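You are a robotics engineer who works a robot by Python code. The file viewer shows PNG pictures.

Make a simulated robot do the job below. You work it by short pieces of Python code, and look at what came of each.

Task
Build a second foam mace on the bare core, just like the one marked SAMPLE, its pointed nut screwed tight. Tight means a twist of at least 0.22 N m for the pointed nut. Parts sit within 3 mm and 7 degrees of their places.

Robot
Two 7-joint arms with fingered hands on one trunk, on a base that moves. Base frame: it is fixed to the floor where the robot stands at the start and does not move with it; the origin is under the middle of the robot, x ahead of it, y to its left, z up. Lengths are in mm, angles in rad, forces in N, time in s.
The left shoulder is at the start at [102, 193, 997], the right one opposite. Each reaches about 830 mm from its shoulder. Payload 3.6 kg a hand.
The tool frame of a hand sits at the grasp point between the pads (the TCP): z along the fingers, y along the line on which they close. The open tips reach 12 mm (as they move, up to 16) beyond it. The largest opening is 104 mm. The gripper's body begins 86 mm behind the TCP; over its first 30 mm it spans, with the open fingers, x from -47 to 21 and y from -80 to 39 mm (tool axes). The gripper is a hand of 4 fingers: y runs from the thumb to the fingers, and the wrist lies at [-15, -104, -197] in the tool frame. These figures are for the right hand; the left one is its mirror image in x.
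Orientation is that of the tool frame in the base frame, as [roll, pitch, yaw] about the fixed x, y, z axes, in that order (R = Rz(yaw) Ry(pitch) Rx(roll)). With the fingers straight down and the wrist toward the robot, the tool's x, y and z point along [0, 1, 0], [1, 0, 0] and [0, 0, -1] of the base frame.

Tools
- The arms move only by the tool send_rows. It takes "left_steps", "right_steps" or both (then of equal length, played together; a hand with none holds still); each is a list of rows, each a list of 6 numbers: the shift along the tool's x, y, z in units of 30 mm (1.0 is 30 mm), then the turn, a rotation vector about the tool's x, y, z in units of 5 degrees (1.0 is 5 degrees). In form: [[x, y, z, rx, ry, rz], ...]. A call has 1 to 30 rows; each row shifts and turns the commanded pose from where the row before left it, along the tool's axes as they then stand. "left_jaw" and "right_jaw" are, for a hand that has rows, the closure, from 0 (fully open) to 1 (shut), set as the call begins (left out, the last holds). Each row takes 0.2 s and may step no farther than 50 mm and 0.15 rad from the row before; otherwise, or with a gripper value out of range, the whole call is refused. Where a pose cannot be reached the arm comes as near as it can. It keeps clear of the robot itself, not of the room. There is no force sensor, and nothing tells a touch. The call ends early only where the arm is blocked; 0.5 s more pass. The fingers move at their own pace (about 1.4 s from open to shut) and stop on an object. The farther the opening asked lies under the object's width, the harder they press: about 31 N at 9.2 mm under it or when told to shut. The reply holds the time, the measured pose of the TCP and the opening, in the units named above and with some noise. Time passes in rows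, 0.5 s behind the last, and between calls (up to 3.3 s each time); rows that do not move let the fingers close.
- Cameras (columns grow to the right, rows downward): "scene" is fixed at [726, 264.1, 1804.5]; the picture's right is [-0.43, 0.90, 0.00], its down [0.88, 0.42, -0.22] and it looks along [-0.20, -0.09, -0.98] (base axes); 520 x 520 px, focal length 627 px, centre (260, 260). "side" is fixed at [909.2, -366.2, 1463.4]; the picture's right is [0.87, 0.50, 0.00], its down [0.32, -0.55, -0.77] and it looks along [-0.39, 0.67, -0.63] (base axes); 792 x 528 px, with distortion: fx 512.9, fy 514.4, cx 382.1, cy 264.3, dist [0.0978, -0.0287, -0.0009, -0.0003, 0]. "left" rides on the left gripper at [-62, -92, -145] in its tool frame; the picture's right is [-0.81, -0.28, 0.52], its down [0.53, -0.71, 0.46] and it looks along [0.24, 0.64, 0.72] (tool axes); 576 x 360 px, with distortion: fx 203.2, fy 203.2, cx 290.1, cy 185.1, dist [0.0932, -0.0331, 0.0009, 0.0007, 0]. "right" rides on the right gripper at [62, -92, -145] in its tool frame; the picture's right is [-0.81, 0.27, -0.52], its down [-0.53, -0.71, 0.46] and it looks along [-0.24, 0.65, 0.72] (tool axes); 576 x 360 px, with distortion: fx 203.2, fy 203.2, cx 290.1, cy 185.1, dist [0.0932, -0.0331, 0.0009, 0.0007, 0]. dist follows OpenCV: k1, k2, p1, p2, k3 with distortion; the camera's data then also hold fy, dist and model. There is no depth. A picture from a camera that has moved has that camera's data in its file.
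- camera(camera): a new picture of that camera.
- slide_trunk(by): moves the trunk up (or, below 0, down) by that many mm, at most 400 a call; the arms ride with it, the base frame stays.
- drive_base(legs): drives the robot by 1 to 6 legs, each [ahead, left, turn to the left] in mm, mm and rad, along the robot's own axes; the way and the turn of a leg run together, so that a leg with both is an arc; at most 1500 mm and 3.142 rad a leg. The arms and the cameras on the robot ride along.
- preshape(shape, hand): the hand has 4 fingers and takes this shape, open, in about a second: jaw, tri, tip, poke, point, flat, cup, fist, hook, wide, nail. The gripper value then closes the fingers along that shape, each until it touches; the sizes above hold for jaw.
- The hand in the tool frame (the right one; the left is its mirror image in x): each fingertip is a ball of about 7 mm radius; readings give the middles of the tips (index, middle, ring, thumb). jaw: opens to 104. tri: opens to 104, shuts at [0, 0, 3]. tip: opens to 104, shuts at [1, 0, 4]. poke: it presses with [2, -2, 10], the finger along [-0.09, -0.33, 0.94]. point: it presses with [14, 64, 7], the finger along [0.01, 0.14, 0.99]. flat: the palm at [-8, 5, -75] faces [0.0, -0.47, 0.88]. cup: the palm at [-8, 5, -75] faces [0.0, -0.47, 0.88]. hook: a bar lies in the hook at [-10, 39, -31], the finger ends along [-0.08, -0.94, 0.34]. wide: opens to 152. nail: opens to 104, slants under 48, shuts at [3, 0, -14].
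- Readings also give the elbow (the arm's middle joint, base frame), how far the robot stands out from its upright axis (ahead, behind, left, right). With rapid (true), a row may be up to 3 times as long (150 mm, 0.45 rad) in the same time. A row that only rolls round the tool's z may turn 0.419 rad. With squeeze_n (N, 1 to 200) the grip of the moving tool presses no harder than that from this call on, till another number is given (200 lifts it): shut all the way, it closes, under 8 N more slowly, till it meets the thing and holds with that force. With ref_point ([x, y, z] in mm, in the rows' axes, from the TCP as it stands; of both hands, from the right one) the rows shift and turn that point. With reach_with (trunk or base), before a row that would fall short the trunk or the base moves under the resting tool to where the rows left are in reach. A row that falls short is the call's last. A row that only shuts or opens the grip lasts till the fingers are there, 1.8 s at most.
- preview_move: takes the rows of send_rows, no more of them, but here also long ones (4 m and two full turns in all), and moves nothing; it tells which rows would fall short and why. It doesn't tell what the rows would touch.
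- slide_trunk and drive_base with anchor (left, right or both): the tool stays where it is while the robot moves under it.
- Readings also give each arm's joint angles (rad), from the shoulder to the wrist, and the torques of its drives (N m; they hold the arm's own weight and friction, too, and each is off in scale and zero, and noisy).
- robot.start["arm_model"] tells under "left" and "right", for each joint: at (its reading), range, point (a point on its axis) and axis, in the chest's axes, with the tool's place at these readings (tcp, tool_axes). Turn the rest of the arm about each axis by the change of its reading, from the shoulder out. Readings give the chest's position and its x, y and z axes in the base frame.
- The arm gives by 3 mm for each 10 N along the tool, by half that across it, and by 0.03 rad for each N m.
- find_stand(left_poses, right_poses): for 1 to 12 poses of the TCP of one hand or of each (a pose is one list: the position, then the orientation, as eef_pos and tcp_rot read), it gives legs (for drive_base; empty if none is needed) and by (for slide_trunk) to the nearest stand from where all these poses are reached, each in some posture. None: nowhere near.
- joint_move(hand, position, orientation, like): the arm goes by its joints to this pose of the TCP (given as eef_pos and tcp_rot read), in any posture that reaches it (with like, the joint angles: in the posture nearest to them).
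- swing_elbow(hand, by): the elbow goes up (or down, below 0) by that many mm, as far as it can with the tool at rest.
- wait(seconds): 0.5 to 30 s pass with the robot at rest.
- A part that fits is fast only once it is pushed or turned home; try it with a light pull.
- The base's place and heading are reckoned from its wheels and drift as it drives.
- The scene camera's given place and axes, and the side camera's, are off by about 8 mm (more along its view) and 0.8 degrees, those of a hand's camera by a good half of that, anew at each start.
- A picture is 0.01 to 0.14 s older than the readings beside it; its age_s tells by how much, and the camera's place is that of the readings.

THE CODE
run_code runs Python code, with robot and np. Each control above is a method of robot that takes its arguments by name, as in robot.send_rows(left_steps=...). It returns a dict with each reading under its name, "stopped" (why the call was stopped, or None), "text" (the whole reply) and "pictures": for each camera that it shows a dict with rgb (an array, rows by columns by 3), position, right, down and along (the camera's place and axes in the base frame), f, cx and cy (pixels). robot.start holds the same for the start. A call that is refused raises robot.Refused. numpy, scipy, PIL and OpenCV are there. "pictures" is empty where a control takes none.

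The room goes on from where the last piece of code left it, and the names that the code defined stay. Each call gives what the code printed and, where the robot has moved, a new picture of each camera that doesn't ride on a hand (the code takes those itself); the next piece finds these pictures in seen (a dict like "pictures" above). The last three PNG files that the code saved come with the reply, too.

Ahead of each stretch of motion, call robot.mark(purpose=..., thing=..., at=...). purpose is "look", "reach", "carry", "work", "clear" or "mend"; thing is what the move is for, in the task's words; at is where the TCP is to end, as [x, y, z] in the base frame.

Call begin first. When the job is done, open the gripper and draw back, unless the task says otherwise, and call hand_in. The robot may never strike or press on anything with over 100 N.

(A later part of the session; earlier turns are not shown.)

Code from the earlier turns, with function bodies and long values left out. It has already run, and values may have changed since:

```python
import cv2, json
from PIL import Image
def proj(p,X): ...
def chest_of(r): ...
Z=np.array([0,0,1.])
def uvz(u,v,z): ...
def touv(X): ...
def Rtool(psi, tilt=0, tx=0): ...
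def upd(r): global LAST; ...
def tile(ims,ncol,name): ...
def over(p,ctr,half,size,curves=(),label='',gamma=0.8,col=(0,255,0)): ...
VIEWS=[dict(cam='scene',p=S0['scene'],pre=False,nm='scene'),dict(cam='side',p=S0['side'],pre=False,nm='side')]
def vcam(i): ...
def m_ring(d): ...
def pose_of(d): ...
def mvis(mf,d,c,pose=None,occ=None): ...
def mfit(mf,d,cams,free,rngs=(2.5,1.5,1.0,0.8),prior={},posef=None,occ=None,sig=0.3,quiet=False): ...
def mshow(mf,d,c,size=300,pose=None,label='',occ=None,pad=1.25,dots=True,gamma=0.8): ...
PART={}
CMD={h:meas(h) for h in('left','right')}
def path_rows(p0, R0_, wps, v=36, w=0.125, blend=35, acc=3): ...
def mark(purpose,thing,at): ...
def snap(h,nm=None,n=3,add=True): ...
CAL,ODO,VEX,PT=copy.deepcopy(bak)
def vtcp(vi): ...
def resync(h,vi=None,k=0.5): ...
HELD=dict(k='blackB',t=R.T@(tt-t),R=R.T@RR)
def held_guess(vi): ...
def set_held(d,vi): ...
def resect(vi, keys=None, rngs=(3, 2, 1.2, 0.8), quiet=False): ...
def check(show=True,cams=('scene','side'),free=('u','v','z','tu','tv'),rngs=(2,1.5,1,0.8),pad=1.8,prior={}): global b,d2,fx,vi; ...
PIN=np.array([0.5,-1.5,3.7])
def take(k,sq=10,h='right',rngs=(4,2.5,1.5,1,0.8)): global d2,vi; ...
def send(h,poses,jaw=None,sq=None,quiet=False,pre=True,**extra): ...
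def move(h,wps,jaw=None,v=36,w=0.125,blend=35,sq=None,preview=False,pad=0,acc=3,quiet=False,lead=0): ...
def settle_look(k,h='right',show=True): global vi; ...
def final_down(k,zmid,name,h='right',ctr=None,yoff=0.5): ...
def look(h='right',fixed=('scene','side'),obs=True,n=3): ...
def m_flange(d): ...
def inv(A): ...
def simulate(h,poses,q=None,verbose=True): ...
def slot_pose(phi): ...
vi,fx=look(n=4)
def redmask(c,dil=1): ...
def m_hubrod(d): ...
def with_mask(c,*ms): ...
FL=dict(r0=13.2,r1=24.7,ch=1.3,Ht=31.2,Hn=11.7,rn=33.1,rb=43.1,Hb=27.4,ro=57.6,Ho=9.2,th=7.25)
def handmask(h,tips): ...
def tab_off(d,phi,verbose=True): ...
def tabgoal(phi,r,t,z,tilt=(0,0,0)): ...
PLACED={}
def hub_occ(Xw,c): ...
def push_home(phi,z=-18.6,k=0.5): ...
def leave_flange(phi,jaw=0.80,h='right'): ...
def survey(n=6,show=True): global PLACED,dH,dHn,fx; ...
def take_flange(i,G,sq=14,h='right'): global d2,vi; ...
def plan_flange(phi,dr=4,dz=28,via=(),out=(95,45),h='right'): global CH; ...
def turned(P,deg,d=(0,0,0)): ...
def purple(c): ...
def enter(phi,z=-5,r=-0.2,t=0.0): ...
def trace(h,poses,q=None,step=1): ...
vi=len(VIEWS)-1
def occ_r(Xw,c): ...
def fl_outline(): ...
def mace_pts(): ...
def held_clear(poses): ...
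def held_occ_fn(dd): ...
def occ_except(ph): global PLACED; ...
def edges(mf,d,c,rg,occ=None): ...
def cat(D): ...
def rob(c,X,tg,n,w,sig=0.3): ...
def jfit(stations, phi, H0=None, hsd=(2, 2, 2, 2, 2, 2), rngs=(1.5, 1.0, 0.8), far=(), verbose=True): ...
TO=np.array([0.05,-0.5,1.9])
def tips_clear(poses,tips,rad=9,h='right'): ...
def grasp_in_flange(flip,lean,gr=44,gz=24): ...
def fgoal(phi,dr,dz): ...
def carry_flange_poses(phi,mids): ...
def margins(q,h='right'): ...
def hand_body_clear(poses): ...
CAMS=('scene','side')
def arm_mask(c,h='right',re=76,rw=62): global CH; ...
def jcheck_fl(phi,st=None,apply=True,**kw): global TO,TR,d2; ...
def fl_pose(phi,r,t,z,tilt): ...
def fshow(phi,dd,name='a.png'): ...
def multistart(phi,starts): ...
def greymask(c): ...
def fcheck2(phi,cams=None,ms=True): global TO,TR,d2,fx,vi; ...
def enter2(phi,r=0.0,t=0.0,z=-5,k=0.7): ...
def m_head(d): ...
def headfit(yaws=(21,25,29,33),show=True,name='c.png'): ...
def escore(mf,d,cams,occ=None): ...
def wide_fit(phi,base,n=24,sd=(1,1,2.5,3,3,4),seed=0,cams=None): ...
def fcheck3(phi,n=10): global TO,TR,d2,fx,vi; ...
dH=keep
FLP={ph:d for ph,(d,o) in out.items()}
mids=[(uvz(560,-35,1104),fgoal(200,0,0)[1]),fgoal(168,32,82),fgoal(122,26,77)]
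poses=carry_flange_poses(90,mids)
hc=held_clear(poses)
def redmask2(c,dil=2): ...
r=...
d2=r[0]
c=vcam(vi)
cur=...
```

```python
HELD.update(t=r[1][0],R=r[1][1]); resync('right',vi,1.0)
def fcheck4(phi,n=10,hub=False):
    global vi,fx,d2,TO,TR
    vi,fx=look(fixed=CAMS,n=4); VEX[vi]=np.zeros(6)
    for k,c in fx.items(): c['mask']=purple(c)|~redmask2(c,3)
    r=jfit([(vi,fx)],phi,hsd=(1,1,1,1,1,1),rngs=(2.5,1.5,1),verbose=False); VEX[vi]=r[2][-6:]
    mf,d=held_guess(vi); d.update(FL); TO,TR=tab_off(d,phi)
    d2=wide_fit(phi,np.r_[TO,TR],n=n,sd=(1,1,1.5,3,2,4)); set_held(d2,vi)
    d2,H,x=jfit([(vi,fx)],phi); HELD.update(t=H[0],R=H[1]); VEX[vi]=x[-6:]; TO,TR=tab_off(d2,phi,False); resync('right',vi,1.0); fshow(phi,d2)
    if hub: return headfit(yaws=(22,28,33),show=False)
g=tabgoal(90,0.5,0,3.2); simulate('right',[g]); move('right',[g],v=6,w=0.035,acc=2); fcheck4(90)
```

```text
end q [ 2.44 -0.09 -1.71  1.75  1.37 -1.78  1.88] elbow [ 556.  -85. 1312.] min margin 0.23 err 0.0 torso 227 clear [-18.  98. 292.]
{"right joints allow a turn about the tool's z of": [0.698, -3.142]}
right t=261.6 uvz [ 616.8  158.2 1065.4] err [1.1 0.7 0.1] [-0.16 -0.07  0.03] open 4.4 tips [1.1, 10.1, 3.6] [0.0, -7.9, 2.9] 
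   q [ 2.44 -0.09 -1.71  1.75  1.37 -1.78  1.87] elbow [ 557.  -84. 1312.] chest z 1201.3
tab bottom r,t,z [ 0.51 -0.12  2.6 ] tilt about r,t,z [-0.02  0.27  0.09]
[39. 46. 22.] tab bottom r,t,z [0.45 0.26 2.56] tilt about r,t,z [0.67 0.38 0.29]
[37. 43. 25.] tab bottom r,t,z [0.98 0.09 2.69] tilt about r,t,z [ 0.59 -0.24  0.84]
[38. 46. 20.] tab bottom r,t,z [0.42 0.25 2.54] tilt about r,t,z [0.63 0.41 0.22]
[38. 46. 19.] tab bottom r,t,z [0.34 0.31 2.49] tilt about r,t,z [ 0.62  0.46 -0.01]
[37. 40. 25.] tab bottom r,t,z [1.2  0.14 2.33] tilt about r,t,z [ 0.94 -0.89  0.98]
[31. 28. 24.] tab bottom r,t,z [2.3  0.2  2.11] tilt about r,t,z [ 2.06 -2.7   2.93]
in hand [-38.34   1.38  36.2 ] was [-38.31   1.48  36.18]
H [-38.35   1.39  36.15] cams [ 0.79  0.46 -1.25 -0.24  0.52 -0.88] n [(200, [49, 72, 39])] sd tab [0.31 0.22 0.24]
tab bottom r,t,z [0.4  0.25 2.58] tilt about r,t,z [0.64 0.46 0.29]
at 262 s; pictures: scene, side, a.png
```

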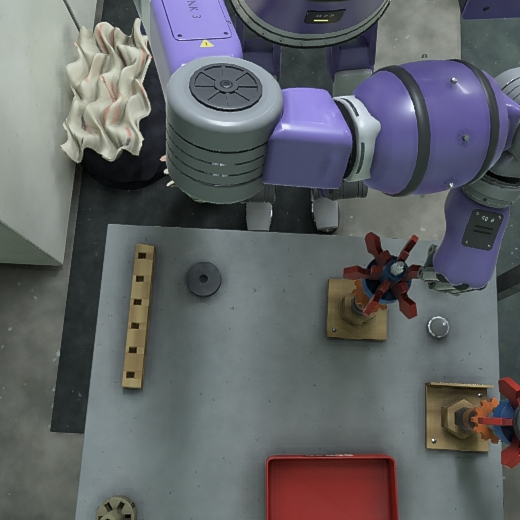

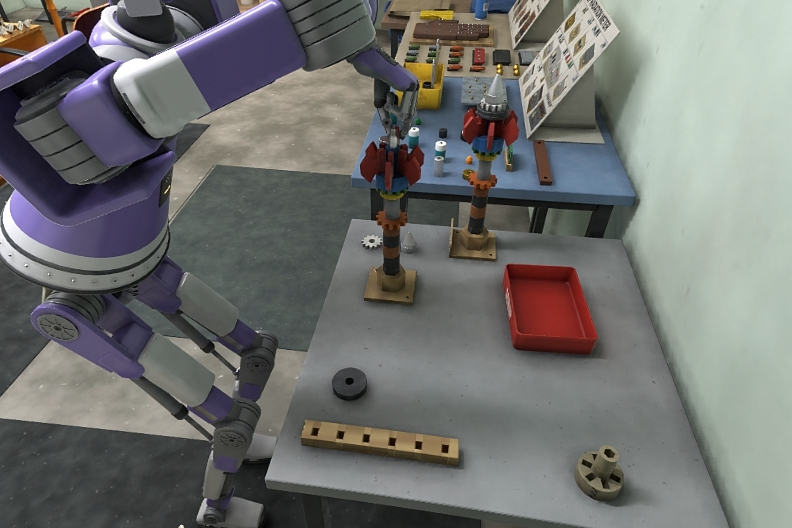

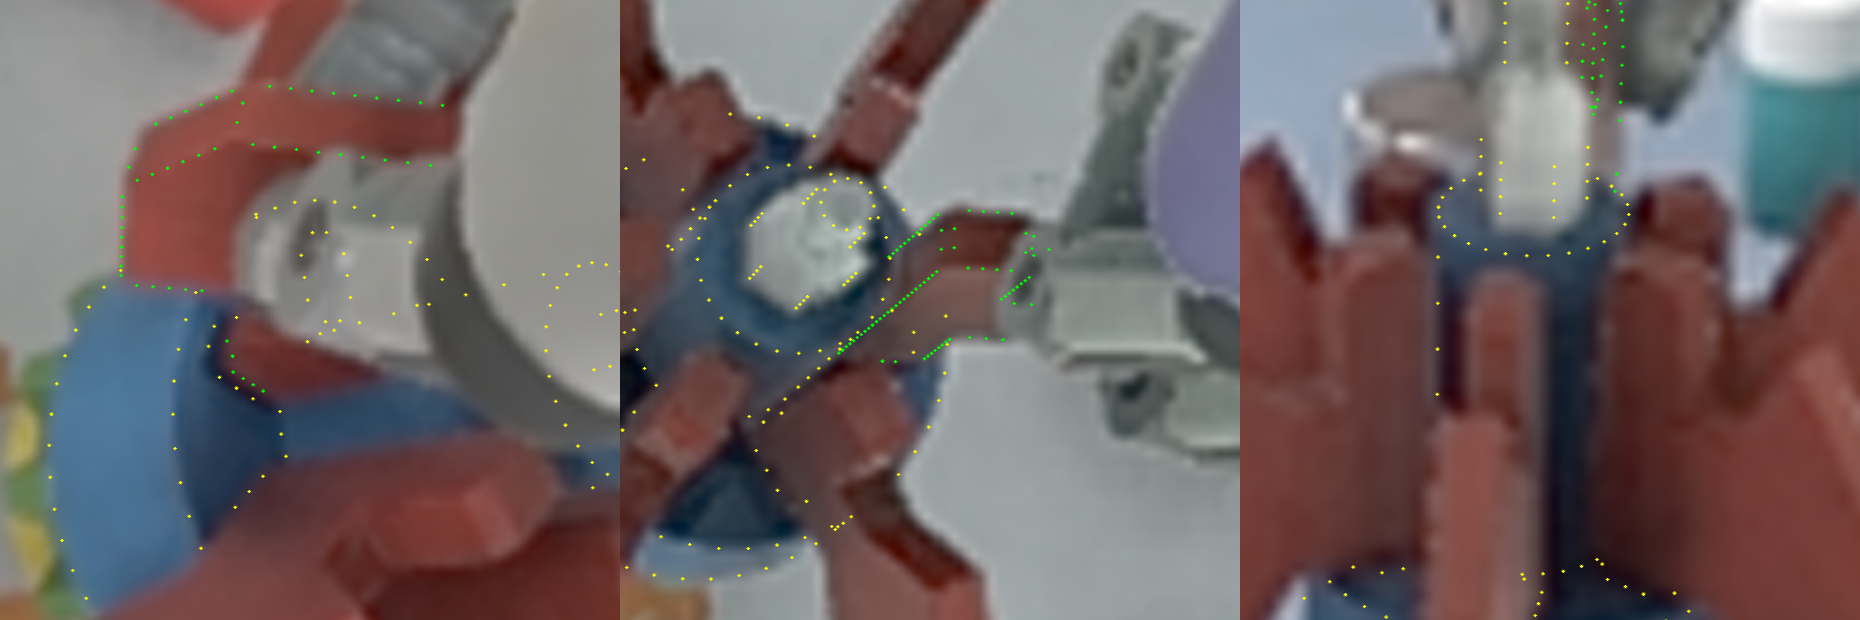

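```python
tl=TR*0.6; mark('carry','red flange',tabgoal(90,0.3,0,-18)[0])
move('right',[tabgoal(90,0.3,0.05,1.8,tl),tabgoal(90,0.3,0.05,-5,tl)],v=3,blend=0.5,acc=1); dh=fcheck4(90,hub=True)
```

```text
{"right joints allow a turn about the tool's z of": [0.698, -3.316]}
right t=262.5 uvz [ 617.8  156.4 1057.7] err [ 2.  -1.1  0.7] [-0.12  0.21 -0.4 ] open 4.4 tips [1.1, 10.1, 3.6] [0.0, -7.9, 2.9] 
   q [ 2.38 -0.09 -1.69  1.75  1.32 -1.82  1.88] elbow [ 566.  -84. 1298.] chest z 1200.3
tab bottom r,t,z [-1.19  0.19 -5.18] tilt about r,t,z [ 0.68  0.46 -0.16]
[37. 35. 14.] tab bottom r,t,z [-0.95 -0.07 -5.01] tilt about r,t,z [0.27 0.27 0.  ]
[36. 35. 14.] tab bottom r,t,z [-0.92 -0.07 -5.05] tilt about r,t,z [ 0.26  0.2  -0.01]
[36. 35. 14.] tab bottom r,t,z [-0.97 -0.11 -5.03] tilt about r,t,z [0.24 0.28 0.01]
[36. 30. 14.] tab bottom r,t,z [-0.65  0.14 -5.43] tilt about r,t,z [ 0.46 -0.56 -0.4 ]
[29. 23. 14.] tab bottom r,t,z [ 1.24  2.19 -4.54] tilt about r,t,z [ 0.72 -2.77 -2.49]
[26. 23. 12.] tab bottom r,t,z [ 0.3   0.79 -6.97] tilt about r,t,z [ 0.75 -3.22 -2.14]
in hand [-38.19   1.56  36.01] was [-38.35   1.39  36.15]
H [-38.2    1.57  36.  ] cams [-0.65 -0.18  1.1  -0.24  0.53 -0.27] n [(189, [45, 46, 28])] sd tab [0.39 0.29 0.27]
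tab bottom r,t,z [-0.99 -0.07 -5.03] tilt about r,t,z [ 0.25  0.31 -0.  ]
  head [614.64, 110.89, 1062.39, 25.13, 0.15, -0.26] [527, 492] 0.80
  head [614.57, 111.02, 1062.21, 27.98, -0.15, -0.04] [595, 534] 0.79
  head [614.36, 111.05, 1061.99, 30.07, 0.03, 0.3] [528, 496] 0.86
at 263 s; pictures: scene, side, a.png
```

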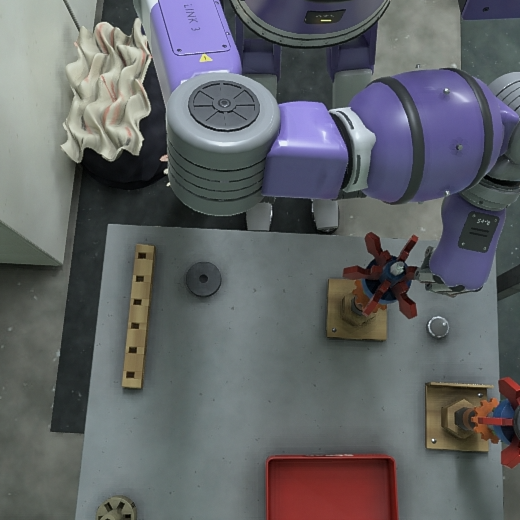

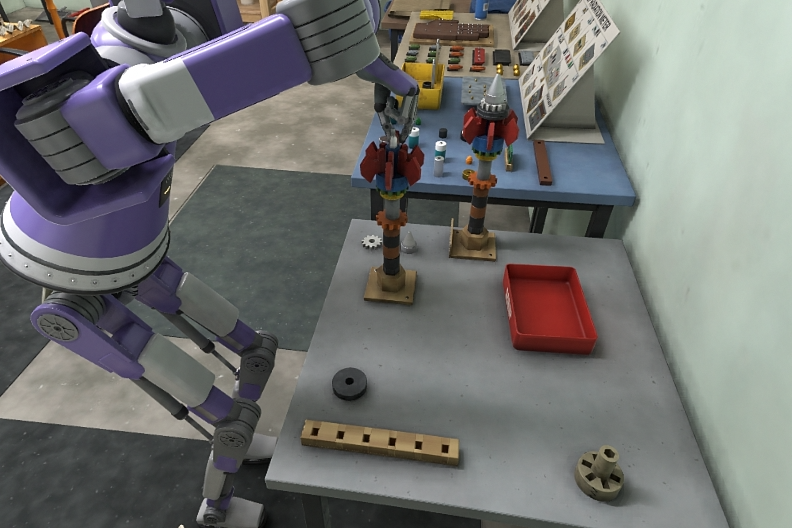

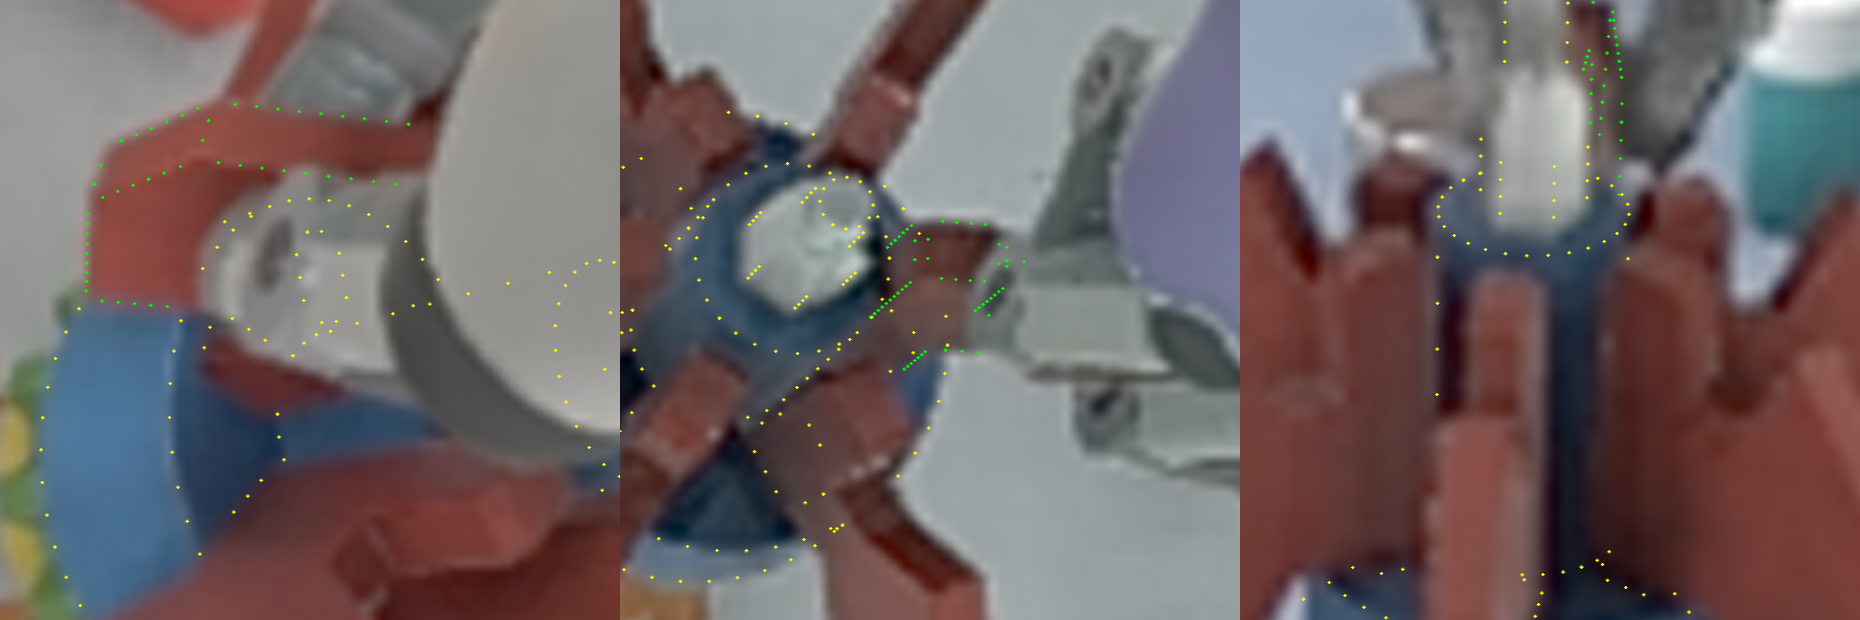

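```python
push_home(90,z=-18.2,k=0.9); dh=fcheck4(90,hub=True,n=6)
```

```text
{"right joints allow a turn about the tool's z of": [0.698, -3.316]}
right t=263.6 uvz [ 617.9  158.  1042.7] err [ 1.9  1.  -0.9] [ 0.05 -0.09 -0.06] open 4.4 tips [1.1, 10.1, 3.6] [0.0, -7.9, 2.9] 
   q [ 2.36 -0.1  -1.71  1.76  1.3  -1.81  1.9 ] elbow [ 564.  -80. 1286.] chest z 1200.3
tab bottom r,t,z [  0.53   0.28 -17.96] tilt about r,t,z [0.24 0.24 0.12]
[33. 29.  5.] tab bottom r,t,z [ -0.48  -0.39 -17.41] tilt about r,t,z [-0.07  1.39  0.77]
[33. 29.  6.] tab bottom r,t,z [ -0.68  -0.34 -17.47] tilt about r,t,z [0.1  1.63 0.76]
[33. 29.  5.] tab bottom r,t,z [ -0.69  -0.34 -17.48] tilt about r,t,z [0.1  1.65 0.74]
[35. 22.  3.] tab bottom r,t,z [ -1.1    0.62 -18.6 ] tilt about r,t,z [ 0.46  0.99 -1.85]
[33. 20.  3.] tab bottom r,t,z [ -1.19   1.2  -17.64] tilt about r,t,z [-0.48  2.03 -3.05]
[15. 17.  3.] tab bottom r,t,z [ -2.1   -2.53 -17.11] tilt about r,t,z [-9.14  3.63  1.9 ]
in hand [-38.97   2.43  35.27] was [-38.2    1.57  36.  ]
H [-39.06   2.49  35.13] cams [ 0.99  1.13 -0.21 -0.09  0.31 -0.59] n [(179, [41, 43, 10])] sd tab [0.49 0.33 0.31]
tab bottom r,t,z [ -0.77  -0.42 -17.47] tilt about r,t,z [0.01 1.69 0.85]
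  head [614.79, 111.63, 1062.56, 25.14, 0.24, -0.05] [520, 483] 0.80
  head [614.62, 111.97, 1062.15, 27.98, -0.32, -0.01] [609, 539] 0.80
  head [614.43, 112.12, 1061.88, 30.21, -0.16, 0.12] [557, 483] 0.85
at 264 s; pictures: scene, side, a.png
```

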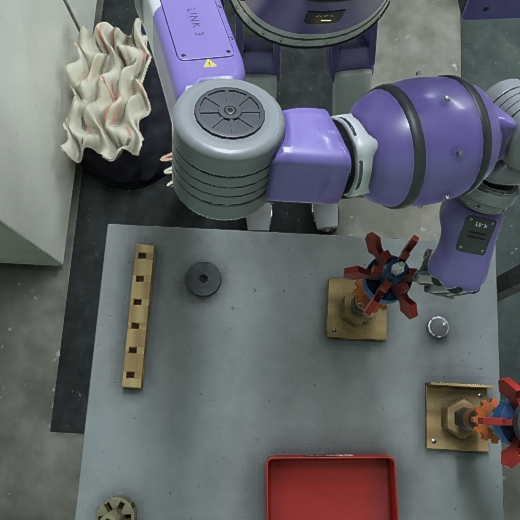

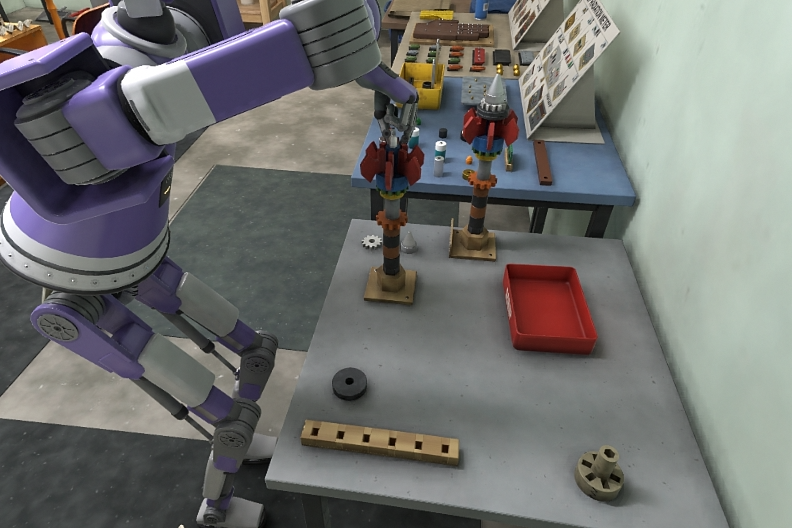

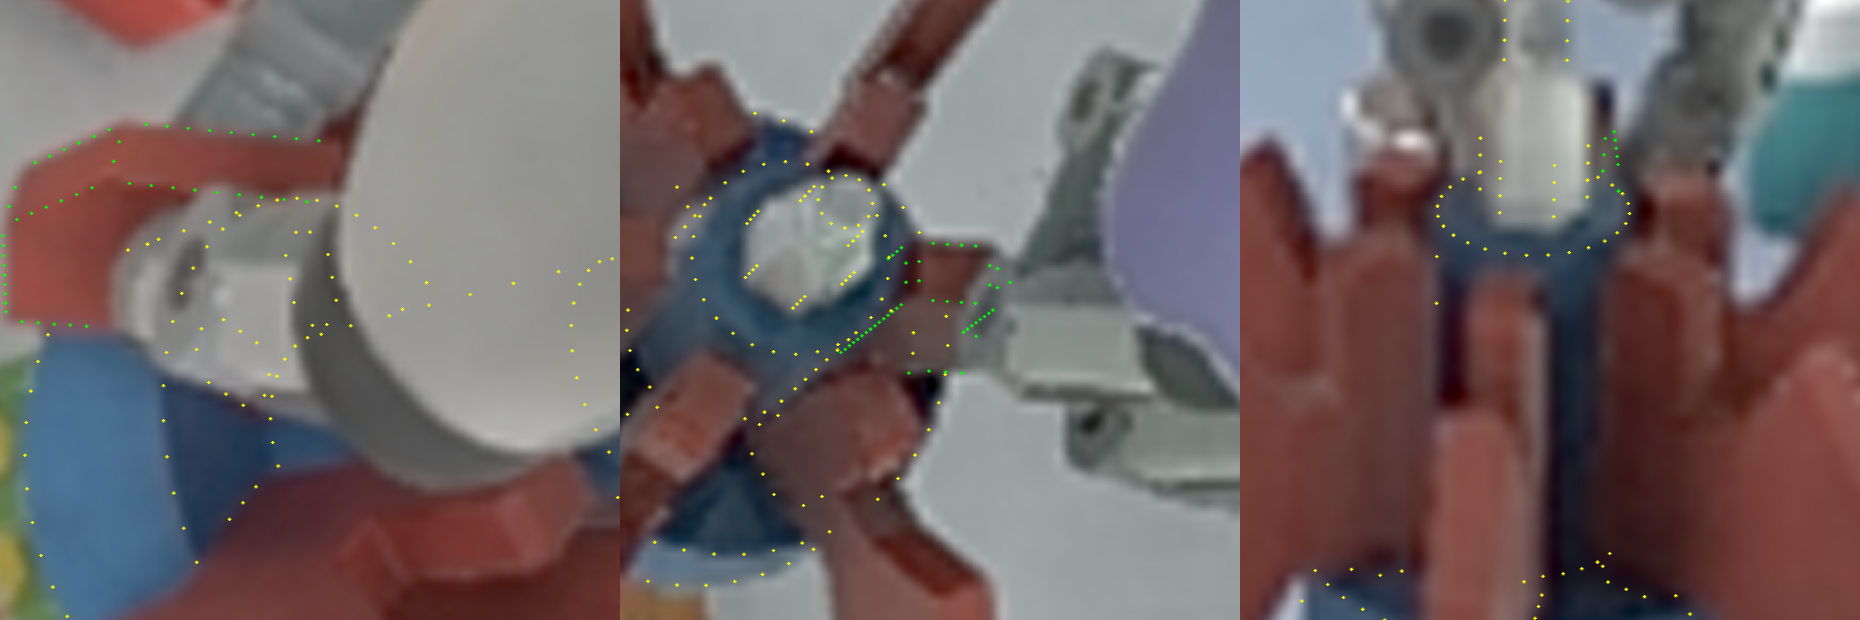

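```python
print(PIN)
CH=chest_of(LAST); p0,R=CMD['right']; Rs=slot_pose(90)[1]
PLACED[90]=1
for psi,tilt in((58,0),(58,10),(30,10),(88,0)):
    Rg=Rtool(psi,tilt); g=PT['cap']+Z*3-Rg@PIN
    via=[(p0+Rs@np.array([8,0,30.]),R),turned((p0+uvz(-25,8,62),R),10),(uvz(560,60,1115),Rtool(50,0)),(uvz(565,-70,1030),Rg)]
    poses=path_rows(p0,R,via+[(g+Z*70,Rg),(g+Z*12,Rg),(g,Rg)],blend=40,acc=4); print(psi,tilt,len(poses)); q=simulate('right',poses)
    top=uvz(614.5,111.1,1112)-Rg@PIN; R2=Rtool(58,tilt); top=uvz(614.5,111.1,1112)-R2@PIN
    p2=path_rows(g,Rg,[(g+Z*70,Rg),(top+uvz(-10,-110,10),R2),(top,R2),(top-Z*44,R2)],blend=60); simulate('right',p2,q=q)
print(tips_clear(poses,[[0,17.6,4.6],[0,-17.7,2.7]]),hand_body_clear(poses)); PLACED.pop(90)
```

```text
[ 0.5 -1.5  3.7]
58 0 25
end q [ 1.44  1.27 -1.77  2.09  0.86 -0.39  0.16] elbow [ 398. -445. 1120.] min margin 0.03 err 3.4 torso 449 clear [-23.  95. -13.]
end q [ 2.17  0.52 -1.46  2.09  1.36 -1.16  0.71] elbow [ 570. -272. 1235.] min margin 0.10 err 0.0 torso 270 clear [-33. 120.  -1.]
58 10 25
end q [ 1.42  1.25 -1.71  1.96  1.52 -0.4  -0.37] elbow [ 402. -442. 1117.] min margin 0.09 err 0.0 torso 472 clear [-23.  95. -13.]
end q [ 2.11  0.57 -1.42  2.02  1.5  -1.08  0.63] elbow [ 566. -287. 1218.] min margin 0.21 err 0.0 torso 301 clear [-33. 118.  -1.]
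30 10 25
end q [ 1.44  1.29 -1.84  2.13  0.31 -0.44  1.15] elbow [ 391. -448. 1122.] min margin 0.03 err 18.8 torso 437 clear [-23.  95. -13.]
end q [ 2.25  0.58 -1.58  2.02  1.57 -0.96  0.63] elbow [ 560. -289. 1251.] min margin 0.10 err 0.0 torso 301 clear [-33. 118.  -1.]
88 0 26
end q [ 1.4   1.2  -1.62  1.91  1.74 -0.62 -1.06] elbow [ 414. -434. 1108.] min margin 0.13 err 0.0 torso 476 clear [-23.  95. -13.]
end q [ 2.13  0.52 -1.41  2.09  1.35 -1.2   0.7 ] elbow [ 572. -271. 1225.] min margin 0.19 err 0.0 torso 270 clear [-33. 120.  -1.]
[  5.   7.  19.  34.  27.  18.  13.  15.  23.  35.  42.  46.  52.  62.  79.  98. 115. 135. 160. 187. 216. 246. 272. 291. 304. 311.] [ -3.   3.  20.  37.  30.  22.  20.  24.  30.  38.  45.  53.  55.  62.  72.  82.  94. 101. 112. 126. 146. 169. 190. 205. 216. 222.]
at 264 s; pictures: none, as the robot has not moved
```

```python
Rg=Rtool(75,10); g=PT['cap']+Z*5-Rg@PIN
via=[(p0+Rs@np.array([8,0,32.]),R),turned((p0+uvz(-25,10,72),R),10),(uvz(560,60,1125),Rtool(52,3)),(uvz(572,-70,1030),Rg)]
poses=path_rows(p0,R,via+[(g+Z*70,Rg),(g+Z*12,Rg),(g,Rg)],blend=40,acc=4); simulate('right',poses)
_=leave_flange(90); print(tips_clear(poses,[[0,17.6,4.6],[0,-17.7,2.7]]),tips_clear(poses,[[0,45,4.6],[0,-45,2.7]]))
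mark('reach','cap',g)
k=5; send('right',poses,jaw=None) if False else None
```

```text
end q [ 1.34  1.19 -1.54  1.86  1.81 -0.65 -0.87] elbow [ 412. -433. 1102.] min margin 0.17 err 0.0 torso 482 clear [-23.  95. -11.]
right t=265.1 uvz [ 618.   157.8 1042.7] err [ 2.4  0.3 -1. ] [-0.02 -0.07 -0.17] open 20.3 tips [0.0, 18.2, 3.9] [0.0, -17.5, 3.0] 
   q [ 2.36 -0.1  -1.71  1.76  1.3  -1.81  1.9 ] elbow [ 564.  -80. 1286.] chest z 1200.3
[  5.   8.  24.  40.  33.  25.  21.  22.  28.  37.  47.  51.  54.  66.  88. 108. 129. 154. 182. 212. 242. 270. 289. 302. 309.] [  7.  18.  35.  47.  39.  30.  22.  17.  16.  20.  24.  36.  32.  40.  61.  81. 103. 130. 160. 191. 222. 251. 271. 285. 292.]
at 265 s; pictures: scene, side
```

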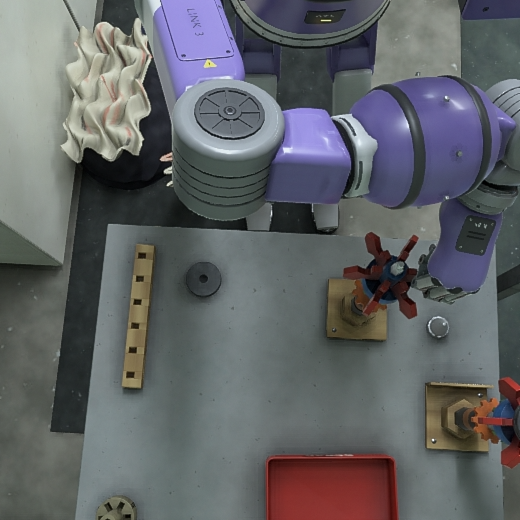

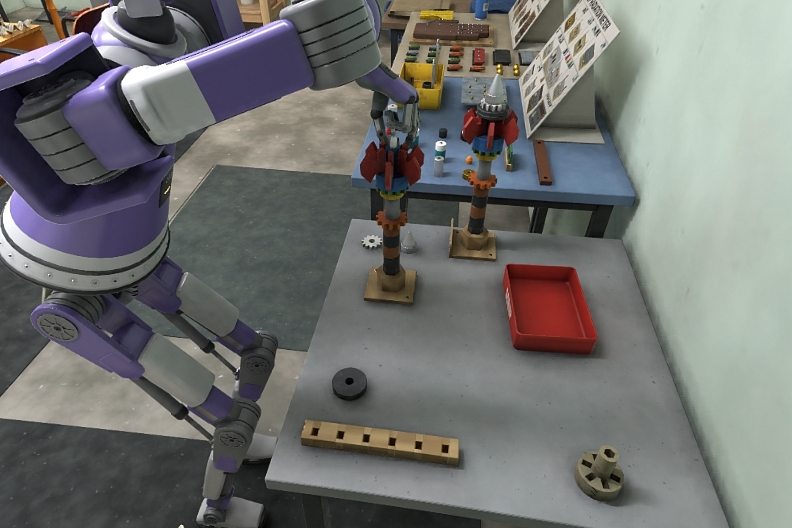

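```python
send('right',poses,jaw=0.27)
dd=settle_look('cap')
out=survey(); FLP={ph:d for ph,(d,o) in out.items()}; dh=headfit(yaws=(28,),show=False)
```

```text
{"right joints allow a turn about the tool's z of": [0.175, -2.793]}
right t=270.6 uvz [ 578.4 -148.8  763.8] err [4.8 0.4 1.6] [ 0.21 -0.44 -0.13] open 77.0 tips [-0.1, 43.9, 4.1] [0.4, -46.1, 2.4] 
   q [ 1.36  1.19 -1.55  1.86  1.82 -0.64 -0.87] elbow [ 413. -429. 1101.] chest z 1199.9
r97 cap(0.2,1.3|0.60) white(-0.3,0.1|0.67) nuttip(0.2,-0.7|0.18)
  resect [-0.15 -0.89  0.81 -0.3   0.74  1.11] rms 0.12
tips [ 586.1 -105.2  758.2] [ 562.5 -192.   759.4] mid [ 574.3 -148.6  758.8] part [ 572.1 -150.3  753.7]
u=572.43(0.06) v=-150.51(0.07) n [63] cost 0.42
stud [0.06 0.04]
u=614.53(0.07) v=111.08(0.08) z=1062.30(0.13) yaw=28.14(0.50) n [115, 80] cost 0.61
-30 tab bottom r,t,z [ -1.41  -0.53 -17.61] tilt about r,t,z [-0.55  2.03  0.53]
-90 tab bottom r,t,z [ -1.45  -0.15 -18.28] tilt about r,t,z [ 0.28  2.62 -0.21]
30 tab bottom r,t,z [ -1.26   0.21 -17.51] tilt about r,t,z [ 0.07  2.35 -0.12]
150 tab bottom r,t,z [ -0.19  -0.08 -18.12] tilt about r,t,z [0.22 1.93 0.47]
-150 tab bottom r,t,z [ -0.58  -0.1  -17.6 ] tilt about r,t,z [0.03 2.27 0.46]
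90 tab bottom r,t,z [ -1.02   0.48 -18.2 ] tilt about r,t,z [ 0.21  2.54 -0.99]
  head [614.48, 111.29, 1062.24, 27.87, -0.18, 0.01] [683, 562] 0.83
at 271 s; pictures: scene, side, b.png, a.png
```

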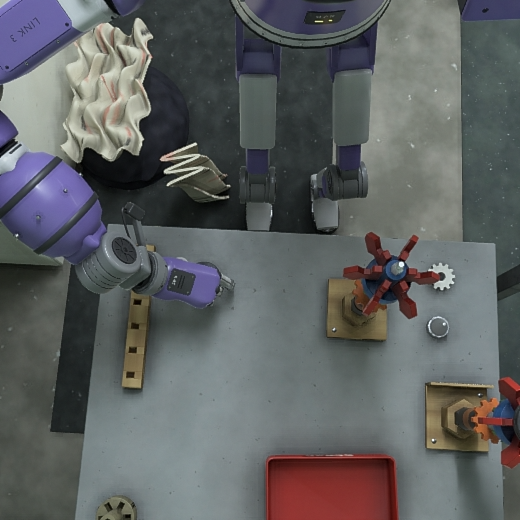

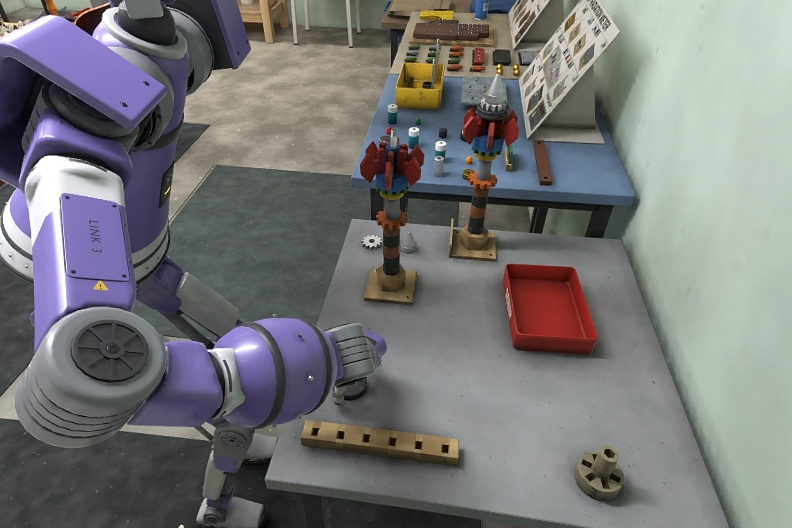

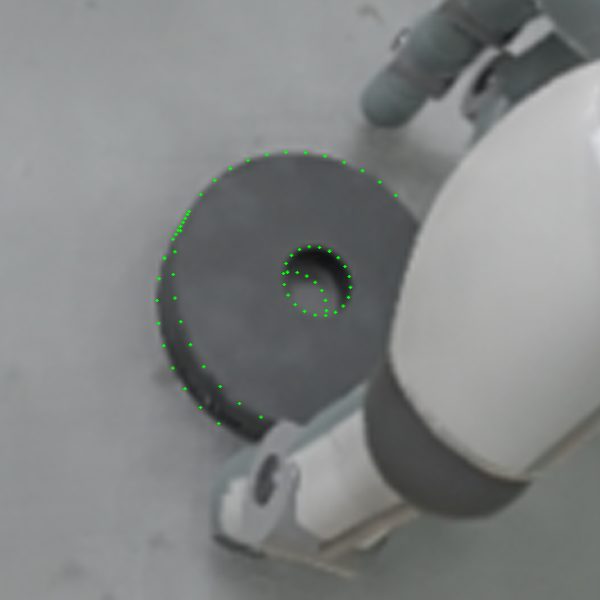

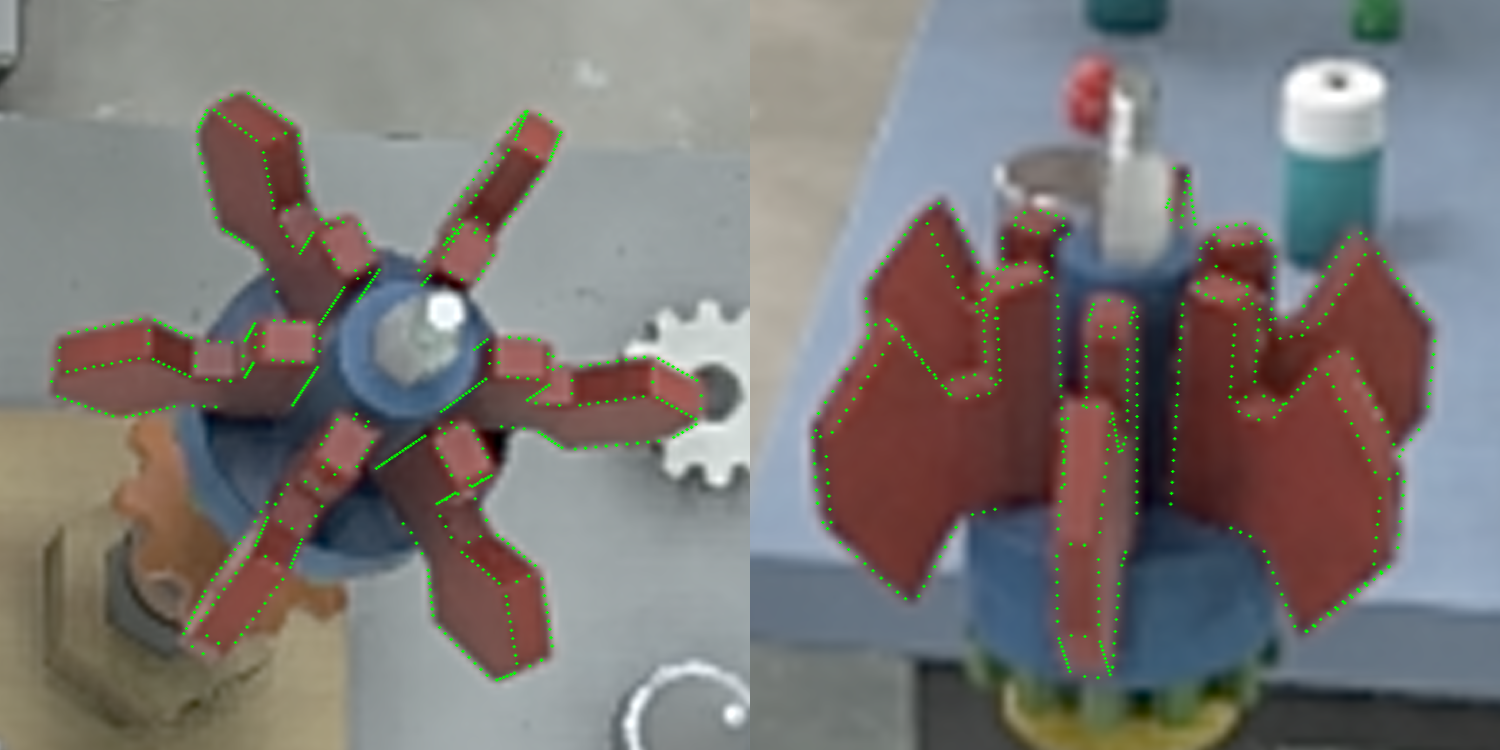

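```python
final_down('cap',749.4,'cap',ctr=pose_of(dd)[0]); 
p=snap('right'); vi=len(VIEWS)-1; resect(vi); resync('right',vi); t,R=vtcp(vi); T=p['tips']@R.T+t; print('tips',touv(T[0]).round(1),touv(T[3]).round(1),'mid',touv((T[0]+T[3])/2).round(1))
dd2=mfit(m_ring,dd,[vcam(vi),vcam(vi-1)],['u','v','z','h','Ro','ri'],rngs=(1.5,1,0.8))
tile([mshow(m_ring,dd2,vcam(vi),800,pad=1.6,gamma=0.5)],1,'b.png')
```

```text
{"right joints allow a turn about the tool's z of": [0.175, -2.793]}
right t=271.3 uvz [ 574.2 -149.1  752.5] err [ 0.7  0.1 -0.1] [ 0.08 -0.22 -0.09] open 77.0 tips [-0.1, 43.9, 4.1] [0.4, -46.1, 2.4] 
   q [ 1.33  1.18 -1.55  1.83  1.83 -0.63 -0.9 ] elbow [ 412. -430. 1099.] chest z 1199.9
r98 cap(0.1,1.8|0.52) white(-0.1,0.4|0.66) nuttip(-0.3,0.3|0.20)
  resect [-0.11 -1.3   0.74  0.02  0.27  0.43] rms 0.09
tips [ 584.4 -107.1  748.8] [ 560.7 -194.   750. ] mid [ 572.6 -150.5  749.4]
u=572.38(0.71) v=-150.84(0.96) z=754.08(1.96) h=13.05(0.29) Ro=29.64(0.36) ri=7.38(0.10) n [63, 61] cost 0.36
at 271 s; pictures: scene, side, b.png
```

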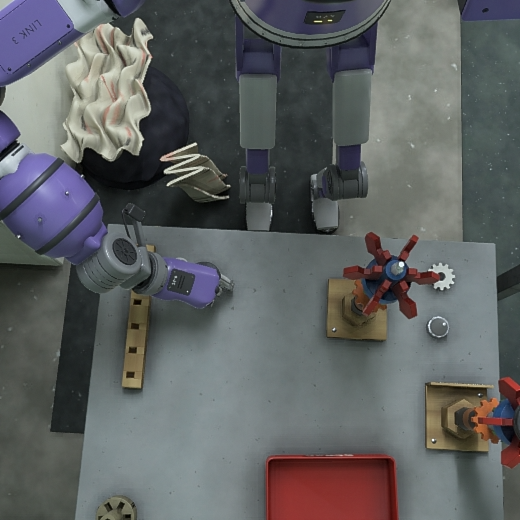

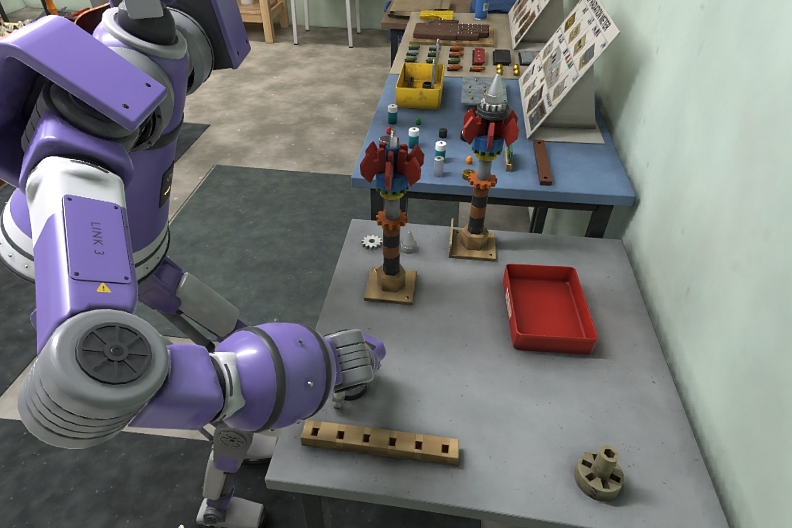

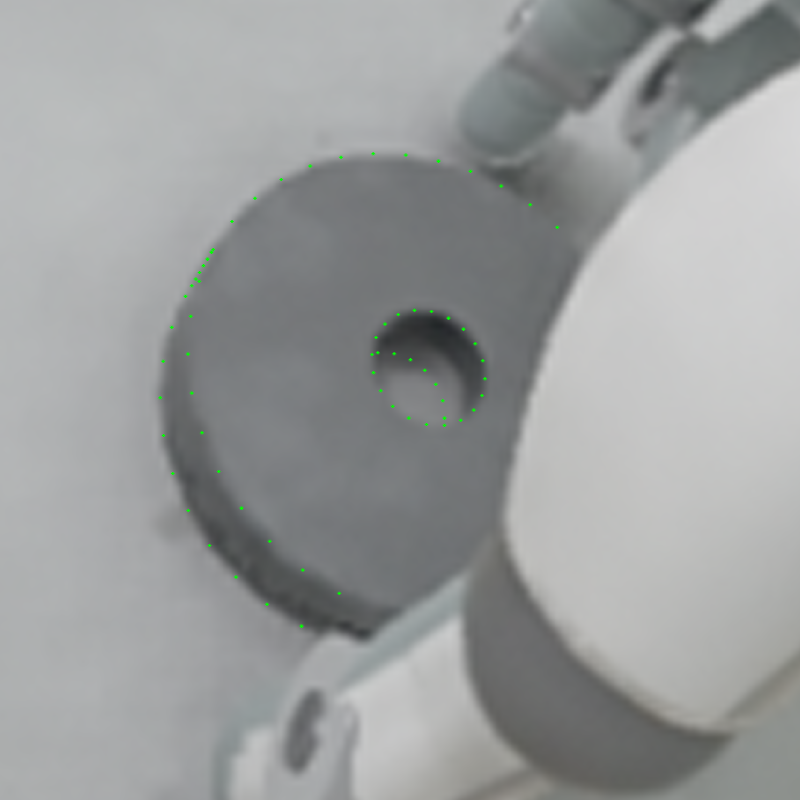

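```python
PART['cap'][1].update(h=13.1,z=753.1,Ro=29.5,ri=7.33,u=572.4,v=-150.5); PT['cap']=pose_of(PART['cap'][1])[0]
take('cap',sq=12)
```

```text
right t=272.8 uvz [ 574.2 -149.   753. ] err [0.7 0.7 0.4] [ 0.04 -0.1  -0.05] open 52.1 tips [0.1, 31.9, 4.1] [0.2, -34.4, 3.2] 
   q [ 1.33  1.18 -1.55  1.83  1.83 -0.63 -0.9 ] elbow [ 412. -430. 1099.] chest z 1199.9
r99 white(-0.2,0.3|0.66) nuttip(0.6,1.6|0.20)
  resect [ 0.2  -0.25 -0.17  0.34  0.19  0.14] rms 0.01
tips mid [ 572.7 -151.9  749.8] part was [ 572.4 -150.5  753.1]
u=572.88(0.07) v=-151.75(0.08) n [59] cost 0.66
in hand [ 0.6  -1.    0.37] was [0. 0. 0.]
at 273 s; pictures: scene, side, b.png
```

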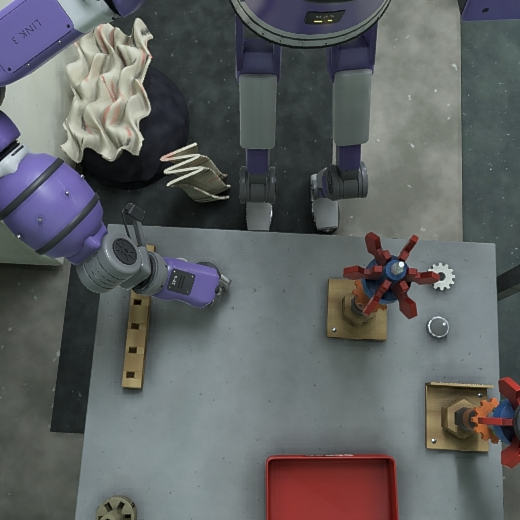

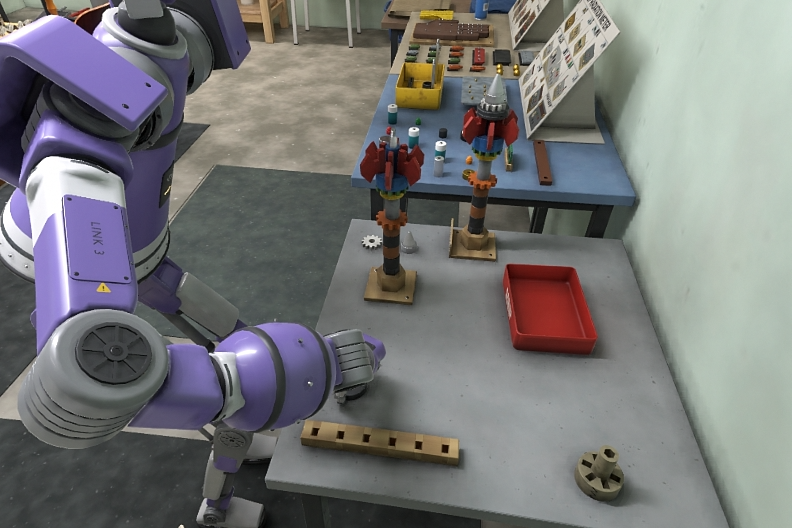

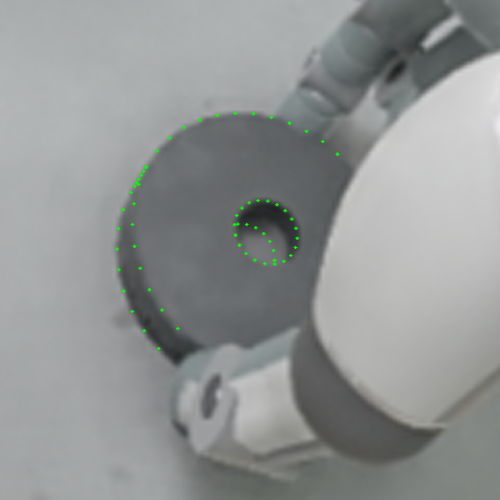

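```python
p0,Rc=CMD['right']; mark('carry','cap',uvz(614.5,111.1,1072))
move('right',[(p0+Z*25,Rc)],v=12,acc=2)
check(cams=('side',),rngs=(3,2,1.3,0.8))
```

```text
{"right joints allow a turn about the tool's z of": [0.175, -2.793]}
right t=274.1 uvz [ 574.7 -149.5  777.7] err [ 1.   1.4 -0.7] [ 0.02 -0.02 -0.05] open 49.1 tips [-0.2, 30.9, 4.3] [0.1, -34.0, 3.3] 
   q [ 1.37  1.22 -1.53  1.9   1.81 -0.67 -0.84] elbow [ 407. -435. 1108.] chest z 1199.9
r100 white(0.3,-0.1|0.70) nuttip(0.4,0.3|0.19)
  resect [-0.39  0.11  0.05 -0.14 -0.38 -0.25] rms 0.01
guess {'u': 572.72, 'v': -150.92, 'z': 777.14, 'tu': -0.05, 'tv': 0.02, 'yaw': -0.14}
u=572.40(0.07) v=-151.29(0.17) z=778.11(0.27) tu=-0.64(0.36) tv=-0.23(0.48) n [58, 78] cost 0.49
in hand [ 0.97 -1.43 -0.55] was [ 0.6  -1.    0.37]
bottom [ 572.453 -151.43   765.008] off [ -41.899 -263.048    0.   ]
at 274 s; pictures: scene, side, a.png
```

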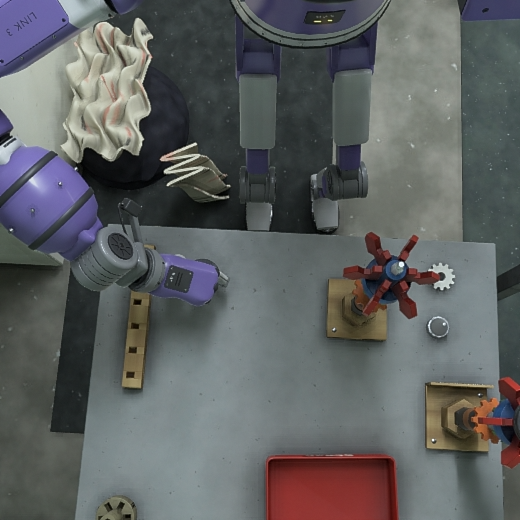

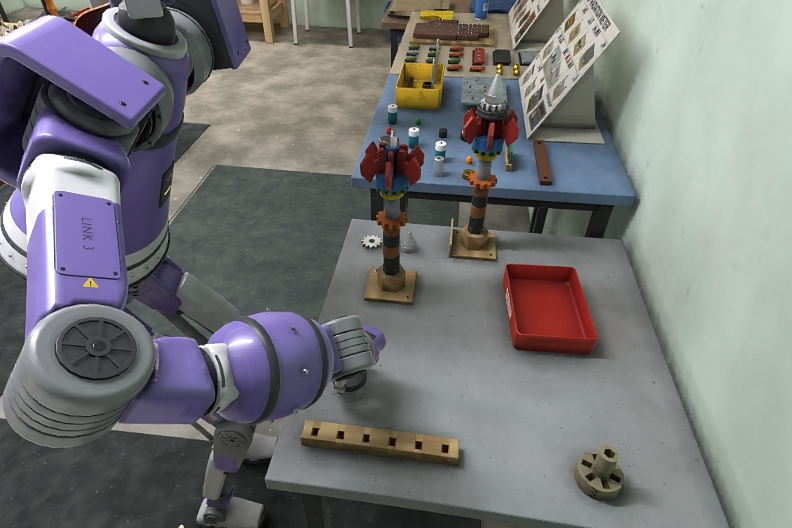

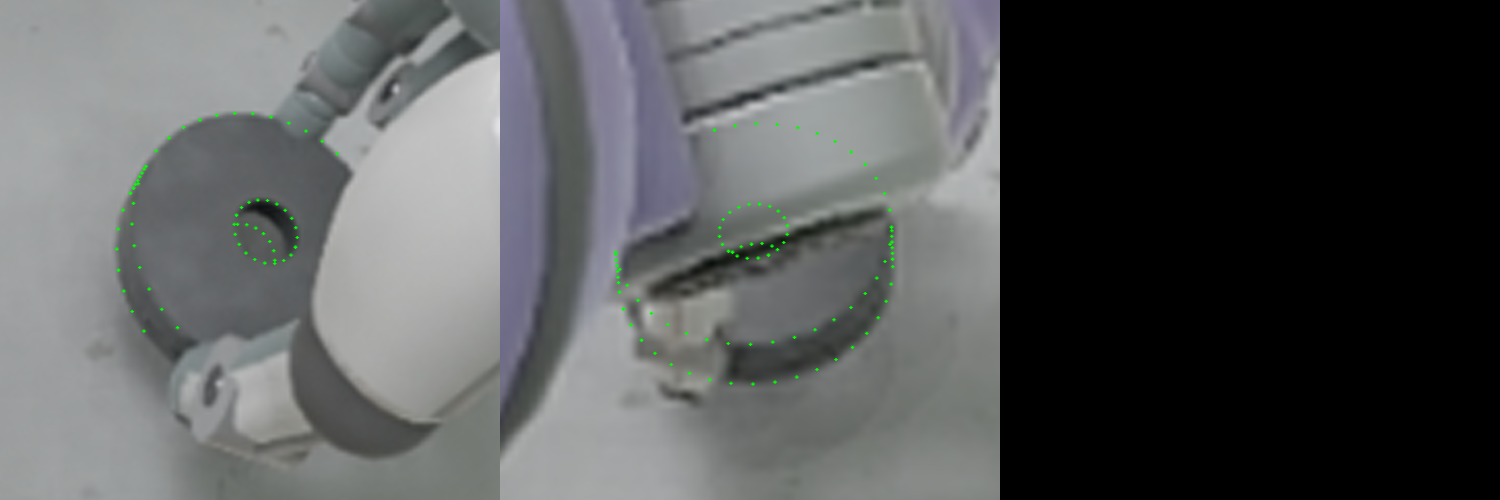

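```python
ims=[]
for v in(vi-1,vi):
    c=vcam(v); t,R=vtcp(v); T=VIEWS[v]['p']['tips'][[0,3]]@R.T+t; ctr=proj(c,t)[0]; ims.append(over(c,ctr+[0,5],50,900,[proj(c,T)],gamma=0.55))
tile(ims,2,'a.png'); print(LAST['right_fingertips'],LAST['right_opening'])
```

```text
[[-0.2, 30.9, 4.3], [-8.9, -3.8, -57.3], [-24.5, -5.1, -63.6], [0.1, -34.0, 3.3]] 49.1
at 274 s; pictures: a.png
```

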